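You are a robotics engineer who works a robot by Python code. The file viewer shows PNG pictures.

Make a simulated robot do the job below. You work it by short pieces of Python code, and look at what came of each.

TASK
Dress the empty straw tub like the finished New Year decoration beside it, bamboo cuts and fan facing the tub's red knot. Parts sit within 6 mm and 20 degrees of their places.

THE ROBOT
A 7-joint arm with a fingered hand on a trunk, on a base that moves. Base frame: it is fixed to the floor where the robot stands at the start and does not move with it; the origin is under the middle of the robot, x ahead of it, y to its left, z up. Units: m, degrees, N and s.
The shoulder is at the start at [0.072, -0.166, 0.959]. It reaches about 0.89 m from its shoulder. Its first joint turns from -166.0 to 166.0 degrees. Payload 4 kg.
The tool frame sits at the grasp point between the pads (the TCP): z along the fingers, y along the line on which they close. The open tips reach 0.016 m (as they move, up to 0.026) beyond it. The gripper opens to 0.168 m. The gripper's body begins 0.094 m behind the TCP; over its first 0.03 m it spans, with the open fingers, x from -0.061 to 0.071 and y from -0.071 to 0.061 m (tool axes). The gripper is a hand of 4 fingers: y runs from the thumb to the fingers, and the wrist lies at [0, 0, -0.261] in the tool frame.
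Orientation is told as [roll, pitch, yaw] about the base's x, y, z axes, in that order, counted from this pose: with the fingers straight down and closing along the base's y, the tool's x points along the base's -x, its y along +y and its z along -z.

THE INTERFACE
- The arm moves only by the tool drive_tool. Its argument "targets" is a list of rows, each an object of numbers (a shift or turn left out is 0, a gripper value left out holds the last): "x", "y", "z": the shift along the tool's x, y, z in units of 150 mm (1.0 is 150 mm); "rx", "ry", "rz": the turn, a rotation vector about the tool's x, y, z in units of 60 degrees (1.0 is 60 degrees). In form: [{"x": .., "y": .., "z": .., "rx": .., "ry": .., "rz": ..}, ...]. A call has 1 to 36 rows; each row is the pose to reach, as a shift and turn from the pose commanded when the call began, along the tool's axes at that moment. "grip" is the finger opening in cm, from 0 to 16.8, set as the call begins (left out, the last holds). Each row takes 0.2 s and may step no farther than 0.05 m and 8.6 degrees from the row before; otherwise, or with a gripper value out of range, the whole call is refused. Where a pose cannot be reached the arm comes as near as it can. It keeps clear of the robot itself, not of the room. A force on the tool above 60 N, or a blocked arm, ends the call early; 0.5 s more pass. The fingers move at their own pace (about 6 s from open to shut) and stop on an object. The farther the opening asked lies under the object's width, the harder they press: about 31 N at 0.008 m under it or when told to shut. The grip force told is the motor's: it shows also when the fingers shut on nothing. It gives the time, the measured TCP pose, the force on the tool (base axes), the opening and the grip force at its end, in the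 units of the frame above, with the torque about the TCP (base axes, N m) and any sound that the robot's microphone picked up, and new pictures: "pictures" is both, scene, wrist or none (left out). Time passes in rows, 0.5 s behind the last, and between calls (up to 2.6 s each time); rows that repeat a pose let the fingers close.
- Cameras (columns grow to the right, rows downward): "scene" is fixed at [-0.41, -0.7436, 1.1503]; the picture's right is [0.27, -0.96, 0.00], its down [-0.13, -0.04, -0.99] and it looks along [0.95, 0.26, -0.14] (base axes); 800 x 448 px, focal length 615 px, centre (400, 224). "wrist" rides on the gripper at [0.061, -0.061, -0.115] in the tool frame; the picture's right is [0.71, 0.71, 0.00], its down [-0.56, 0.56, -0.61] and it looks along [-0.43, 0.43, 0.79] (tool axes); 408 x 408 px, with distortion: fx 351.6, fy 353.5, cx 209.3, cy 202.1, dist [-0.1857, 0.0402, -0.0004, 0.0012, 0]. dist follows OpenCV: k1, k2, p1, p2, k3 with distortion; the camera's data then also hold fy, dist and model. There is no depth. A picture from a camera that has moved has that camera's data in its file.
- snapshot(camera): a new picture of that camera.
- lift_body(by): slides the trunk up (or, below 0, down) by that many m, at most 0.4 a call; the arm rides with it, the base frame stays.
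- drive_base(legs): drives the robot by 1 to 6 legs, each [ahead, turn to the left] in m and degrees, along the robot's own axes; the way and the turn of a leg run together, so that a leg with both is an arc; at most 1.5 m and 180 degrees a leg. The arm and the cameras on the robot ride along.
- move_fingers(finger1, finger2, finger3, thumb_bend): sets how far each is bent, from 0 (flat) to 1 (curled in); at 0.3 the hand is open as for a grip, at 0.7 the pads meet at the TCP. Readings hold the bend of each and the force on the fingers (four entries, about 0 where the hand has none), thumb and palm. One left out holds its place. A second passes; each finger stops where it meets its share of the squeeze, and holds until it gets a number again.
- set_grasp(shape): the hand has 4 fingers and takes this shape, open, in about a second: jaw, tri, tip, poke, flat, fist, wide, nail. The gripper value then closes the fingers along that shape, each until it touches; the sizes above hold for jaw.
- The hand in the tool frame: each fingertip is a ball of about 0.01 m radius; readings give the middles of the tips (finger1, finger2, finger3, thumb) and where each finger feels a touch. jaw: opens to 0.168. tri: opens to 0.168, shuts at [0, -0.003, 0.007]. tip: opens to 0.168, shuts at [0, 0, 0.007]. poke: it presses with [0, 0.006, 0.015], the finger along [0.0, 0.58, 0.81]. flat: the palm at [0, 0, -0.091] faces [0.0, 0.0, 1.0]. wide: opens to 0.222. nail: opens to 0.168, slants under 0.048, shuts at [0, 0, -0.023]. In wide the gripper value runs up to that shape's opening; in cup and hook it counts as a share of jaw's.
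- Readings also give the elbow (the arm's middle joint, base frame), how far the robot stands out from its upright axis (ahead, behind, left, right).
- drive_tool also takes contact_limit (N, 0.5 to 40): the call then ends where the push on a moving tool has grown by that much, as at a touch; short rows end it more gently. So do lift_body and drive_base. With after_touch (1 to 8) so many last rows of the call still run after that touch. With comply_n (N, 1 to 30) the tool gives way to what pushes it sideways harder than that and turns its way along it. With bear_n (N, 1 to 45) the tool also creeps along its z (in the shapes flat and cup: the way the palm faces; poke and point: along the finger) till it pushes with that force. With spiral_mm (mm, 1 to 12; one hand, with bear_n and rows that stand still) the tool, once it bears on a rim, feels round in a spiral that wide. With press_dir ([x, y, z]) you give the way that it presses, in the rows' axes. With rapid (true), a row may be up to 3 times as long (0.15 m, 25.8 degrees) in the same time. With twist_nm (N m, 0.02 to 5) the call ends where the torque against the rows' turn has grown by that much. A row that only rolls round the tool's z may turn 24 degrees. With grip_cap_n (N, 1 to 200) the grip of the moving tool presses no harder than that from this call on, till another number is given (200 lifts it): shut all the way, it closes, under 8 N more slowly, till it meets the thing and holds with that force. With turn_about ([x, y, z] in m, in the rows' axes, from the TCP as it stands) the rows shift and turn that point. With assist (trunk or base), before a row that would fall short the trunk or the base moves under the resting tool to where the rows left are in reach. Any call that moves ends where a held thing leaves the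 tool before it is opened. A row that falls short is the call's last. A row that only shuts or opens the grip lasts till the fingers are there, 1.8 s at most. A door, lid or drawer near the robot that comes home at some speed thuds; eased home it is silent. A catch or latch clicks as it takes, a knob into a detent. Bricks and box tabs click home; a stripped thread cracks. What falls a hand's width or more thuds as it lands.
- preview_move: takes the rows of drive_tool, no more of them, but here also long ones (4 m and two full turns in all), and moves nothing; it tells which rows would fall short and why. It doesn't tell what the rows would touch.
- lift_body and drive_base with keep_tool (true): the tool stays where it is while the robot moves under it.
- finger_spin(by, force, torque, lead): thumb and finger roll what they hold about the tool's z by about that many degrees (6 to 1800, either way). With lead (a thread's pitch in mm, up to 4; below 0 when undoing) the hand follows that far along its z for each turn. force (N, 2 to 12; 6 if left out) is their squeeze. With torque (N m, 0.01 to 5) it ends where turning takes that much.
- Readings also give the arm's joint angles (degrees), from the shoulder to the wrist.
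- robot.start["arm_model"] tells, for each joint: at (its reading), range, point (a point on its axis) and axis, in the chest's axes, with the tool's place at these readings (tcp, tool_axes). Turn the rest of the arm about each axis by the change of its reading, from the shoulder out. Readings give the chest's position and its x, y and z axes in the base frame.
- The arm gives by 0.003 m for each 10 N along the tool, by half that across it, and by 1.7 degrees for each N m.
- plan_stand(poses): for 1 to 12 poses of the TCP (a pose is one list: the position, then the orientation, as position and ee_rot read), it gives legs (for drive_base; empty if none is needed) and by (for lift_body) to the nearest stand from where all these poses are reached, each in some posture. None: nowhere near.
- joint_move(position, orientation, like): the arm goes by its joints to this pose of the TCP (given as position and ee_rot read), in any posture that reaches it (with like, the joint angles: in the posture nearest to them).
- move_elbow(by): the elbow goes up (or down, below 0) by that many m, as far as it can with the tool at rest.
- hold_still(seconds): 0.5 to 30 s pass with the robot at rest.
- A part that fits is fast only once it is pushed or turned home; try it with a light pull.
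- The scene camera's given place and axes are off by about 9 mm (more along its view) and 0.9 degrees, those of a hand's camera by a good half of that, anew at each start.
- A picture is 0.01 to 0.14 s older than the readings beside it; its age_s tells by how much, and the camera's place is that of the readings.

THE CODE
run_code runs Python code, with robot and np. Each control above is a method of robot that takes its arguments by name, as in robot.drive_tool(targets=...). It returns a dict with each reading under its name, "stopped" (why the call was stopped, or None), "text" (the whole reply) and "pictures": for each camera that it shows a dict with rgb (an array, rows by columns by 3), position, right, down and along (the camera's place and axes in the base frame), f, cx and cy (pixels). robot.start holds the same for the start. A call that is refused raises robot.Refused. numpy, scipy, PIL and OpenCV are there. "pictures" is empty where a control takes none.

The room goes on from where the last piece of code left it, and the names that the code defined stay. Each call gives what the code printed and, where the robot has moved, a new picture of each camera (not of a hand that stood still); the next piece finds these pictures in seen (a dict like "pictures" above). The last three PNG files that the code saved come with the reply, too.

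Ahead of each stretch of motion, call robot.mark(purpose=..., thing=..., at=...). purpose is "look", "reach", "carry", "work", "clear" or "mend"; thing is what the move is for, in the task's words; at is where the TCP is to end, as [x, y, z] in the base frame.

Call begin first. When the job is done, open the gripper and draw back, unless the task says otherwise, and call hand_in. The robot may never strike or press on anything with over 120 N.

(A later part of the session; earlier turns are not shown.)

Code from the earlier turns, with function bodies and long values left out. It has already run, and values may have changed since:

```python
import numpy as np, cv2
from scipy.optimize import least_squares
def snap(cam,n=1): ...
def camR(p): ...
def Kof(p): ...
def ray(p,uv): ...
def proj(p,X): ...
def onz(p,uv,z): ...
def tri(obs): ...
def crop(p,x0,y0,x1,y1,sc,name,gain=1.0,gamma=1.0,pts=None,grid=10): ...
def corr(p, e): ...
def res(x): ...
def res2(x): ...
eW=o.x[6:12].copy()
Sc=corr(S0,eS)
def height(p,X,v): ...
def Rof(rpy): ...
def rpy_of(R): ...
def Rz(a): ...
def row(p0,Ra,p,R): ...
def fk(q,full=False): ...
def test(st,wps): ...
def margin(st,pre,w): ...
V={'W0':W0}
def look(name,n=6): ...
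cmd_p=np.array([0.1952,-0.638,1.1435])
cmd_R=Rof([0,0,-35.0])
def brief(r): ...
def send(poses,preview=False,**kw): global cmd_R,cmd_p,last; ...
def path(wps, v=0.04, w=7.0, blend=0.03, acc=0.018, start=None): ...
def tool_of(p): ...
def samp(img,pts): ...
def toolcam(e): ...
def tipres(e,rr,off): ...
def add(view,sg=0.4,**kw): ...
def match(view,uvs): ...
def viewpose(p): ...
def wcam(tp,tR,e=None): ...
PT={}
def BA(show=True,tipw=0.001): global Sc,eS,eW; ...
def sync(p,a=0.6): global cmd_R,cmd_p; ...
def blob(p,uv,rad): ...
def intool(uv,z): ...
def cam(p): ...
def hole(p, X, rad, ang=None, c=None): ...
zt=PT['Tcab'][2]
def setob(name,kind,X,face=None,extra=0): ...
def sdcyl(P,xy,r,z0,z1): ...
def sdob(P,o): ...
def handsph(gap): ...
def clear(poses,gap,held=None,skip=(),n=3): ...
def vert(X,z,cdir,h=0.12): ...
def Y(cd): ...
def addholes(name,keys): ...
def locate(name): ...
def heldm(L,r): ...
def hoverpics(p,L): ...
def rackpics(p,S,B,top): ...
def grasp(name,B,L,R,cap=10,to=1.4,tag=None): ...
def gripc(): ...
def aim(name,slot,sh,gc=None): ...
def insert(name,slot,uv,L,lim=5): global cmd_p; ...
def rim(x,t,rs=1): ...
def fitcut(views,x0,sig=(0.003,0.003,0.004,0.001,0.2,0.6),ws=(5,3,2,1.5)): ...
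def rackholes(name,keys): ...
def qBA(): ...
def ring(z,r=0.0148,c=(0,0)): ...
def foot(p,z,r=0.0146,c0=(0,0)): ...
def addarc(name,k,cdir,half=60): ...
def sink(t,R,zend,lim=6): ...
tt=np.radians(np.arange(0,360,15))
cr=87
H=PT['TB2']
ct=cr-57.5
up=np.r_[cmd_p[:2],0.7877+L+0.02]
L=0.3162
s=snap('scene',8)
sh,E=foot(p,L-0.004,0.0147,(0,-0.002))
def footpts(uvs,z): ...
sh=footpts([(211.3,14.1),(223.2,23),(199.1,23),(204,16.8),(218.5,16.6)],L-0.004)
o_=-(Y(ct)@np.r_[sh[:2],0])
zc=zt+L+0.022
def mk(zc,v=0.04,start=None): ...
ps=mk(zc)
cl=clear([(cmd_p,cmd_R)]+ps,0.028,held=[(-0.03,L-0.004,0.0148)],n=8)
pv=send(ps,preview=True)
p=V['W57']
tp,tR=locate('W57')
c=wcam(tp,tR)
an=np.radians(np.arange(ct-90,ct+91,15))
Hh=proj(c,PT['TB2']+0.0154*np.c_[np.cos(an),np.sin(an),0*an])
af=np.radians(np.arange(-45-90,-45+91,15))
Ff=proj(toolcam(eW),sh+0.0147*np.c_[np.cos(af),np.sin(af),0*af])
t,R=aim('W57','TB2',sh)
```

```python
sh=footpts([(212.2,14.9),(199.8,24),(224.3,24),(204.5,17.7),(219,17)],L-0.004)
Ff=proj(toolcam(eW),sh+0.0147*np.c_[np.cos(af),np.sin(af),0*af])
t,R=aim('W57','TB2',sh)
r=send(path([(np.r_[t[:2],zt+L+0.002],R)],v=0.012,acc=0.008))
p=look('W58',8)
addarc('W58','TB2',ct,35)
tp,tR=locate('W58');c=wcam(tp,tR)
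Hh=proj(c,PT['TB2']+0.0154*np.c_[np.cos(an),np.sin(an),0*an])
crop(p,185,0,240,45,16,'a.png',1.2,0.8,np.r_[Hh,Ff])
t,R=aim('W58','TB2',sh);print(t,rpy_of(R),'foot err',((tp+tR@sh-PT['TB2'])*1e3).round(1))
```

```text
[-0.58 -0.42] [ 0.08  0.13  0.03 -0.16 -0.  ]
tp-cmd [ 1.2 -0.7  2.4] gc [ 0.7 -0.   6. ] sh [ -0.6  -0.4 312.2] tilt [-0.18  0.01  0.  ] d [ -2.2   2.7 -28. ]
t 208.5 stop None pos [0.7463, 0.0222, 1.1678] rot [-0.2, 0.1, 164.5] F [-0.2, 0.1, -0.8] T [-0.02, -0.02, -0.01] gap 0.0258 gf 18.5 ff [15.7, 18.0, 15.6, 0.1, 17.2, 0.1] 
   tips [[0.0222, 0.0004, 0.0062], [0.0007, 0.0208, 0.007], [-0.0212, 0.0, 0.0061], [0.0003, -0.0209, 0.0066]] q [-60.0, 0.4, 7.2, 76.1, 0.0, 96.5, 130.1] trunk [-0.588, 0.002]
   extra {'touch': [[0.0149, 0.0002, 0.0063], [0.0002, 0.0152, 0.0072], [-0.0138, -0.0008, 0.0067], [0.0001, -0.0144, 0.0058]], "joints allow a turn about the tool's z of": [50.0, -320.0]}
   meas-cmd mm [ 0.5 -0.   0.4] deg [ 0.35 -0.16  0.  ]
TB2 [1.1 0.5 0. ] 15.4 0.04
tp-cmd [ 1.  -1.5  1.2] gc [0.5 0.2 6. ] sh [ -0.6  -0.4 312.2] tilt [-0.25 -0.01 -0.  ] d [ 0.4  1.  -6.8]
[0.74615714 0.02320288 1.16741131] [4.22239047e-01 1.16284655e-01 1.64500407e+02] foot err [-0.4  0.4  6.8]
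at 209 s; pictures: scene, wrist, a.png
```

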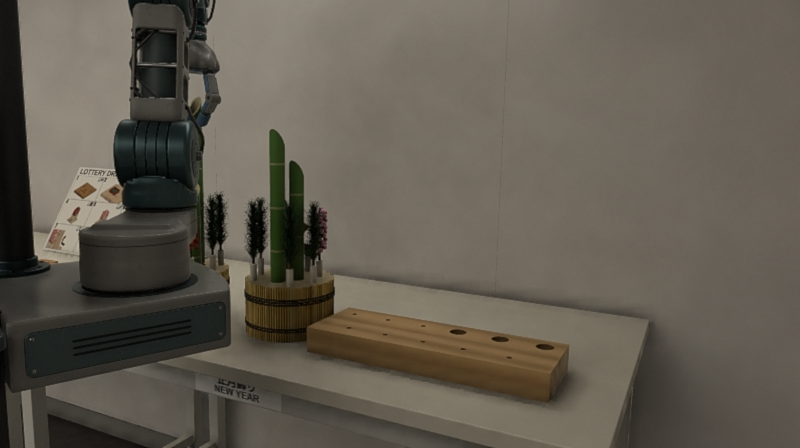

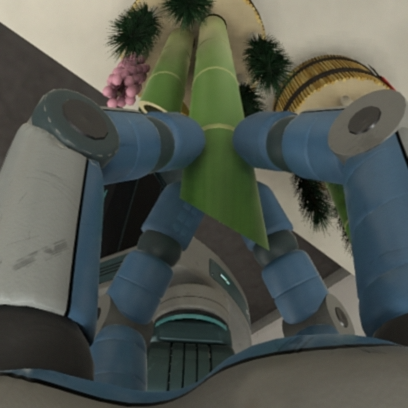

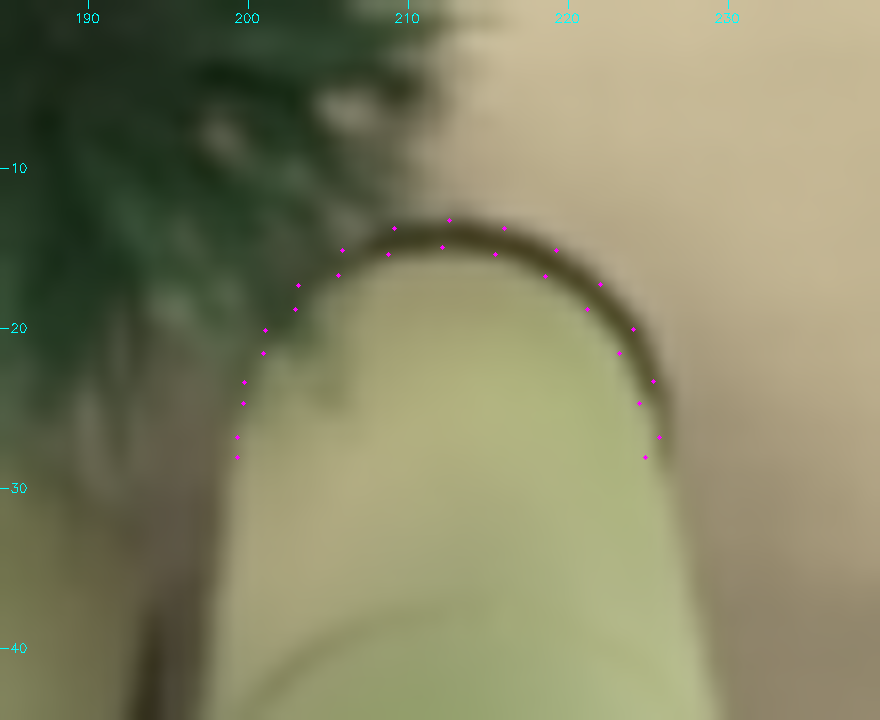

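```python
t2=cmd_p+[0.0003,-0.0003,0];R2=cmd_R
zs=np.linspace(t2[2]-0.003,zt+L-0.064,14)
r=send([(np.r_[t2[:2],z],R2) for z in zs],contact_limit=6)
if r['stopped']: cmd_p[2]=r['position'][2]-0.0005
print('depth',zt+L-r['position'][2])
p=look('W59',8);crop(p,90,0,310,165,4,'a.png')
```

```text
t 212.1 stop stopped in row 14: the force on the tool changed by as much as was asked; the commanded pose now lies on the row's line, as far along as the tool got pos [0.7471, 0.0213, 1.1045] rot [-0.2, 0.1, 164.5] F [-0.7, -0.4, 1.4] T [0.0, 0.03, 0.01] gap 0.0255 gf 18.7 ff [15.8, 18.6, 15.7, 0.1, 17.5, 0.1] 
   tips [[0.0222, 0.0004, 0.0062], [0.0007, 0.0208, 0.007], [-0.0212, 0.0, 0.0061], [0.0003, -0.0209, 0.0066]] q [-59.9, 0.4, 5.5, 91.1, 0.0, 83.3, 130.1] trunk [-0.588, 0.002]
   extra {'touch': [[0.0148, 0.0002, 0.0058], [0.0003, 0.0148, 0.007], [-0.0144, -0.0006, 0.0056], [-0.0005, -0.014, 0.0059]], "joints allow a turn about the tool's z of": [50.0, -360.0], 'stopped in row 14': "the force on the tool changed by as much as was asked; the commanded pose now lies on the row's line, as far along as the tool got"}
   meas-cmd mm [ 1.  -0.6  3.1] deg [ 0.35 -0.16  0.  ]
depth 0.06091131470923328
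at 212 s; pictures: scene, wrist, a.png
```

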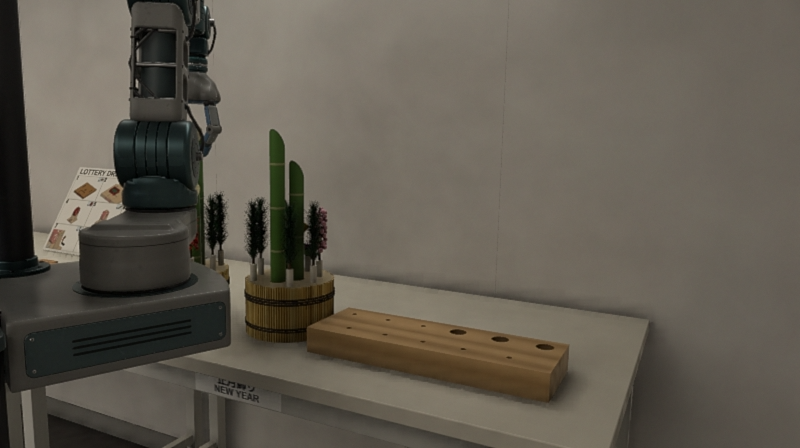

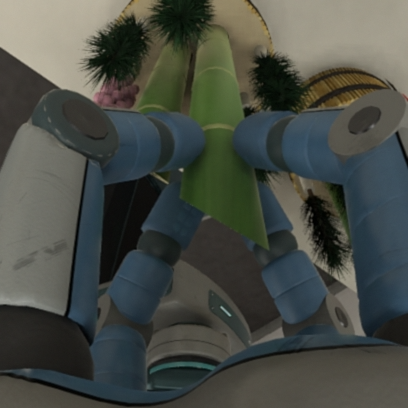

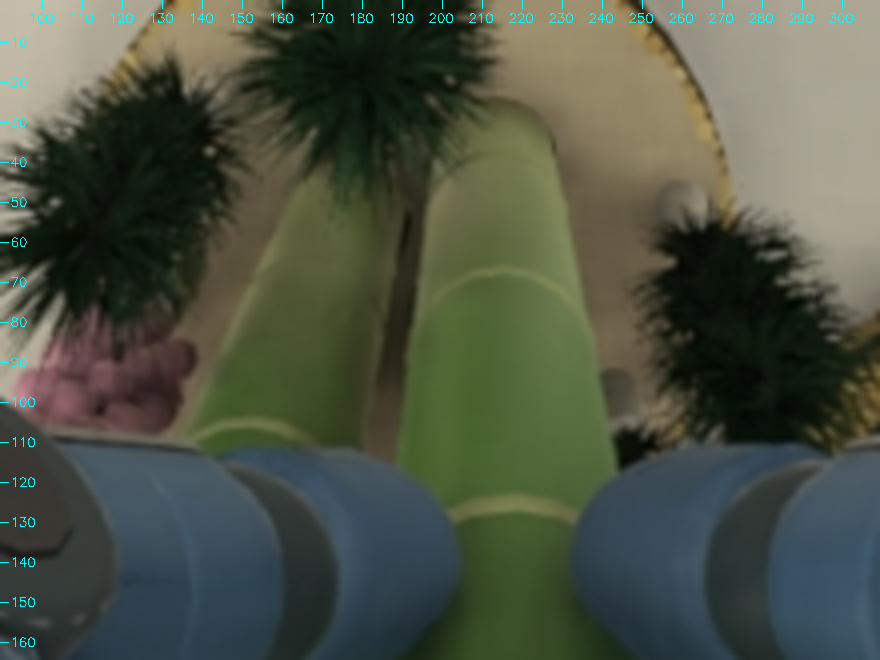

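```python
setob('tall','tall',PT['TB2'],171)
up=np.r_[cmd_p[:2]+[0.0005,0],1.205]
end=np.array([0.56,0.0,1.19])
ps=[(cmd_p.copy(),cmd_R)]*4+path([(up,Y(ct)),(np.array([0.65,0.015,1.205]),Y(ct+50)),(end,Y(185))],blend=[0.022,0.04],v=0.035,w=7.5,acc=0.01)
print(len(ps))
for p_,R_ in ps[:12]: print(p_.round(4),rpy_of(R_).round(1))
cl=clear([(cmd_p,cmd_R)]+ps,0.052,n=4);print(cl,clear(ps[5:],0.052,n=4),clear(ps[8:],0.052,n=4))
pv=send(ps,preview=True);print(pv)
if len(ps)<=36 and pv.startswith('every row') and clear(ps[5:],0.052)[0][1]>6:
    robot.mark(purpose='clear',thing='tall bamboo',at=[float(v) for v in end])
    r=send(ps,grip=5.2)
    p=look('W60',8);crop(p,100,40,330,270,4,'a.png',1.2,0.85)
```

```text
31
[0.7461 0.0219 1.104 ] [  0.2   0.  164.5]
[0.7461 0.0219 1.104 ] [  0.2   0.  164.5]
[0.7461 0.0219 1.104 ] [  0.2   0.  164.5]
[0.7461 0.0219 1.104 ] [  0.2   0.  164.5]
[0.7461 0.0219 1.1109] [  0.2   0.  164.5]
[0.7462 0.0219 1.1276] [1.000e-01 0.000e+00 1.645e+02]
[0.7463 0.0219 1.1541] [1.000e-01 0.000e+00 1.645e+02]
[0.7463 0.0219 1.1884] [  0.    0.  164.6]
[0.7347 0.0211 1.205 ] [  0.    0.  170.6]
[0.7205 0.0201 1.205 ] [  0.   0. 178.]
[0.7063 0.019  1.205 ] [   0.     0.  -174.7]
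[0.6921 0.018  1.205 ] [   0.     0.  -167.3]
[('mid', 7.2), ('tall', 7.7), ('short', 60.1), ('p3', 77.6)] [('tall', 7.8), ('mid', 21.1), ('short', 83.5), ('p3', 101.2)] [('tall', 38.6), ('mid', 98.5), ('MTB2', 160.5), ('short', 160.6)]
every row is in reach
fingertips at the last pose, as now bent (base frame): [[0.543, 0.014, 1.184], [0.574, 0.016, 1.183], [0.576, -0.014, 1.184], [0.547, -0.016, 1.184]]
t 219.6 stop None pos [0.5591, -0.0012, 1.1892] rot [-0.3, -0.3, -39.9] F [-0.2, 0.6, -0.3] T [0.0, 0.0, -0.02] gap 0.0534 gf 0.1 ff [0.0, 0.0, 0.0, 0.1, 0.1, 0.0] 
   tips [[0.035, 0.0007, 0.0061], [0.0003, 0.0357, 0.0076], [-0.0356, 0.0011, 0.0059], [0.0003, -0.0366, 0.0062]] q [-45.6, -43.0, -23.5, 102.1, -0.9, 101.6, 4.5] trunk [-0.588, 0.002]
   extra {"joints allow a turn about the tool's z of": [200.0, -180.0]}
   meas-cmd mm [-0.9 -1.2 -0.8] deg [-0.42 -0.04  0.1 ]
at 220 s; pictures: scene, wrist, a.png
```

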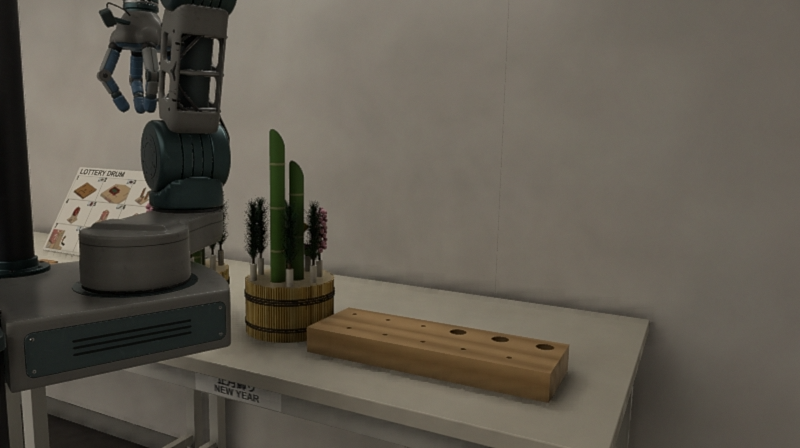

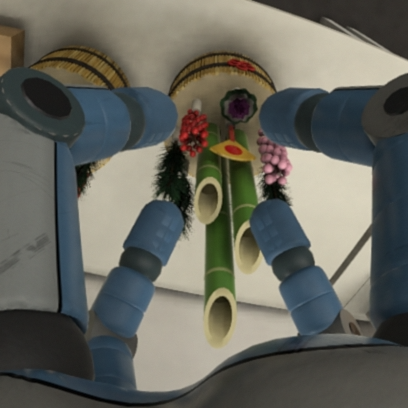

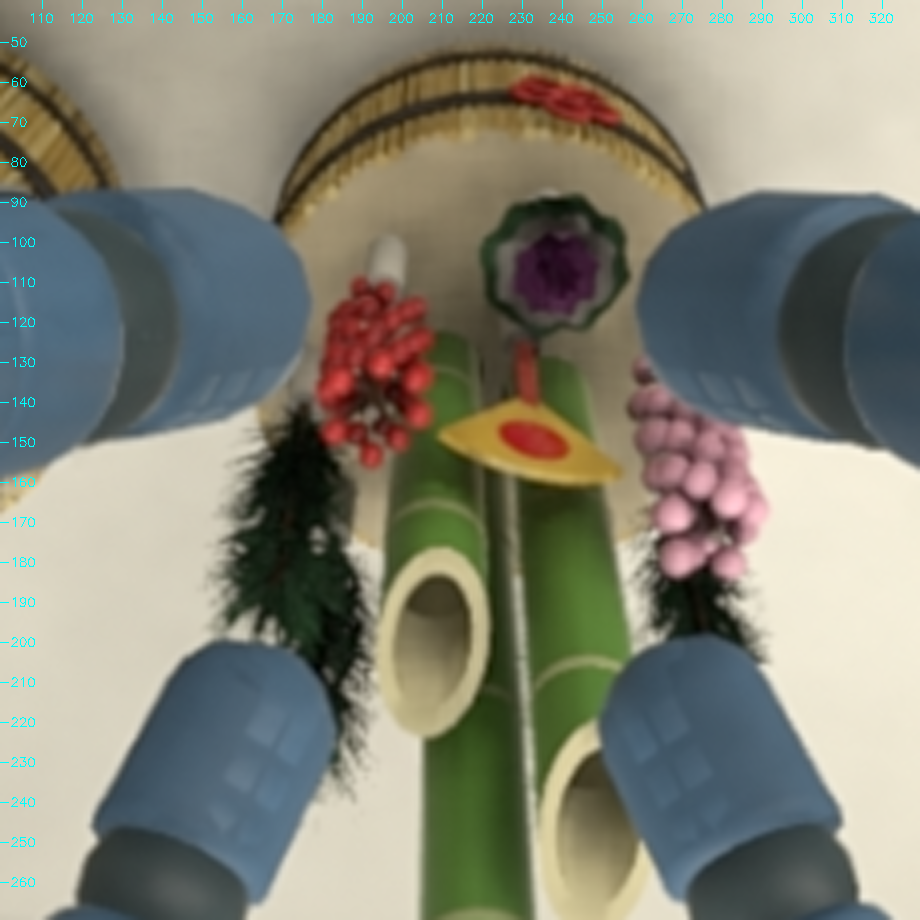

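```python
p=V['W60'];c=cam(p);pts=[]
for k,h in(('TB1',0.157),('TB3',0.218),('TB2',0.278)):
    x0=np.array([*PT[k][:2],zt+h,0.0148,1.48,np.radians(171)])
    x=fitcut([(p,c,1)],x0,sig=(0.003,0.003,0.002,0.0002,0.02,0.6)) if k!='TB3' else x0
    print(k,((x-x0)[:3]*1e3).round(1));pts.append(proj(c,rim(x,tt)))
f=Rz(171)
pts.append(proj(c,np.array([PT['knot'],PT['Tfan']+[0,0,0.0986],PT['Tfan']+f@[0,0.028,0.104],PT['Tfan']+f@[0,-0.028,0.104],PT['Tcab']+[0,0,0.0476]])))
crop(p,140,40,310,360,3,'a.png',1.2,0.85,np.concatenate(pts))
s=snap('scene',8)
a=robot.start['pictures']['scene']['rgb'][100:420,20:600];b=s['avg'][100:420,20:600].clip(0,255).astype('uint8')
from PIL import Image
Image.fromarray(np.r_[a,b]).resize((1044,1152),Image.LANCZOS).save('b.png')
```

```text
[0.7092 0.0067 1.0067 0.0151 1.4758] face 170.8 med res 0.24
TB1 [-0.8 -0.6  0.5]
TB3 [0. 0. 0.]
[0.7465 0.0217 1.127  0.0149 1.4944] face 172.2 med res 0.23
TB2 [-1.2  0.3 -0.2]
at 220 s; pictures: a.png, b.png
```

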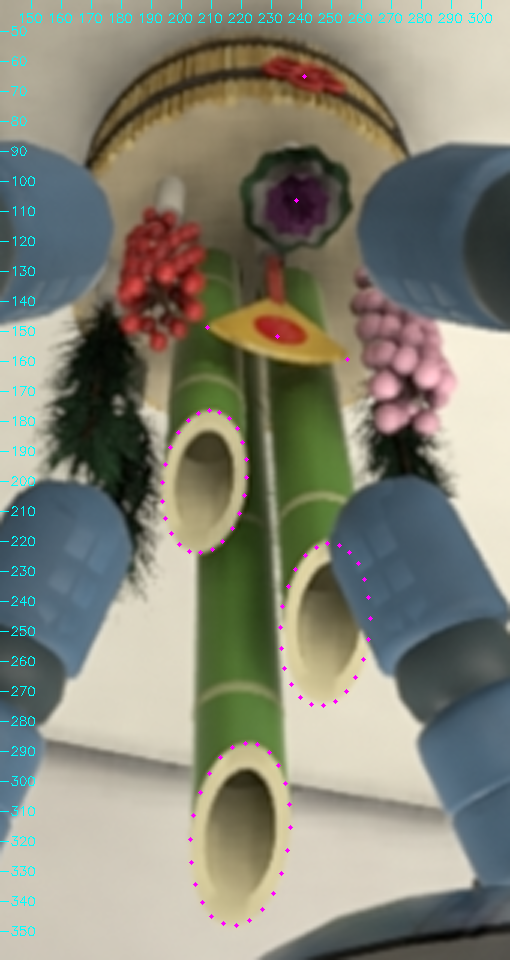

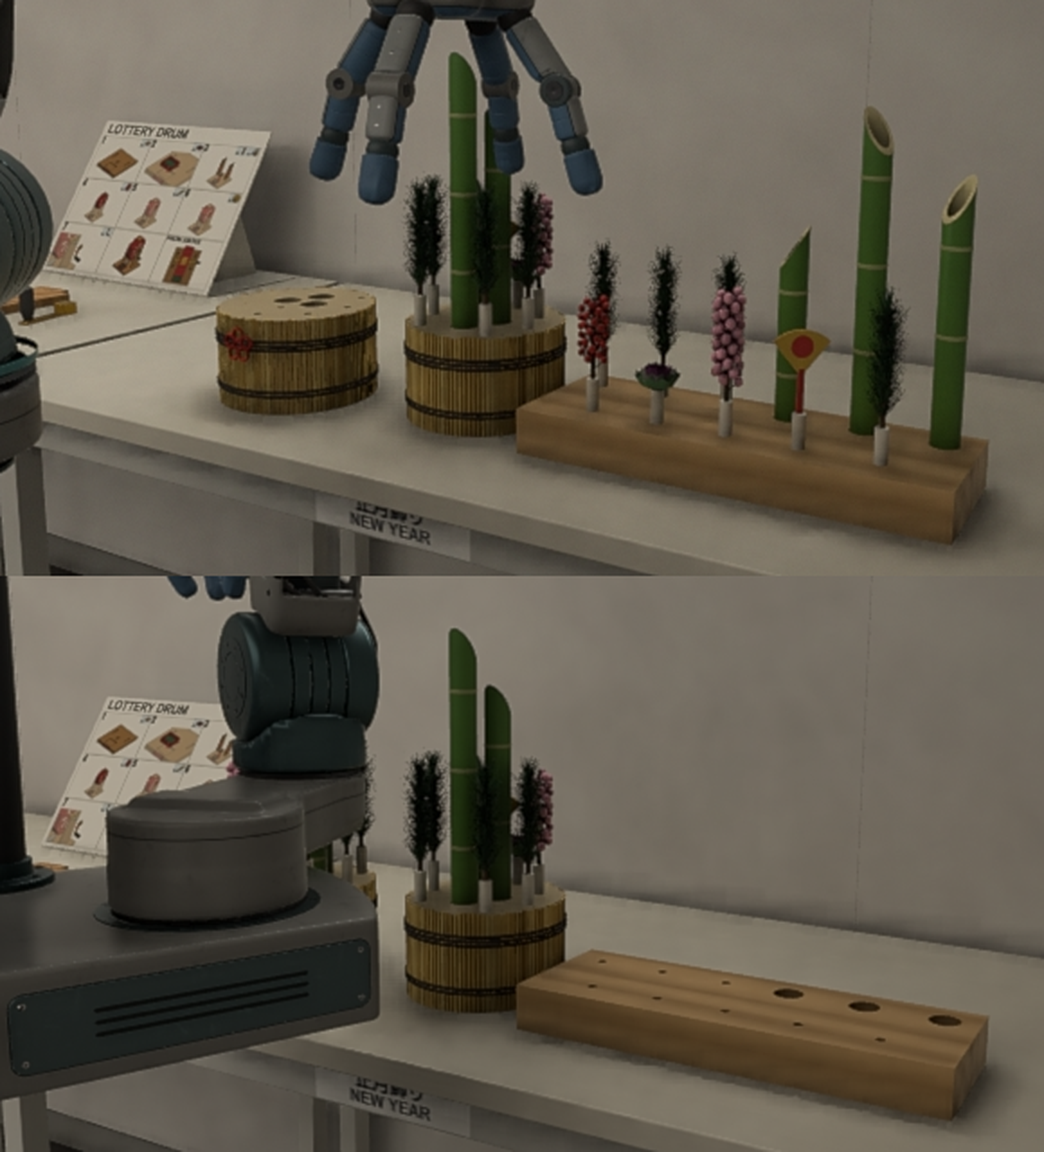

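Request:
hand_in()

```text
Handed in.
```

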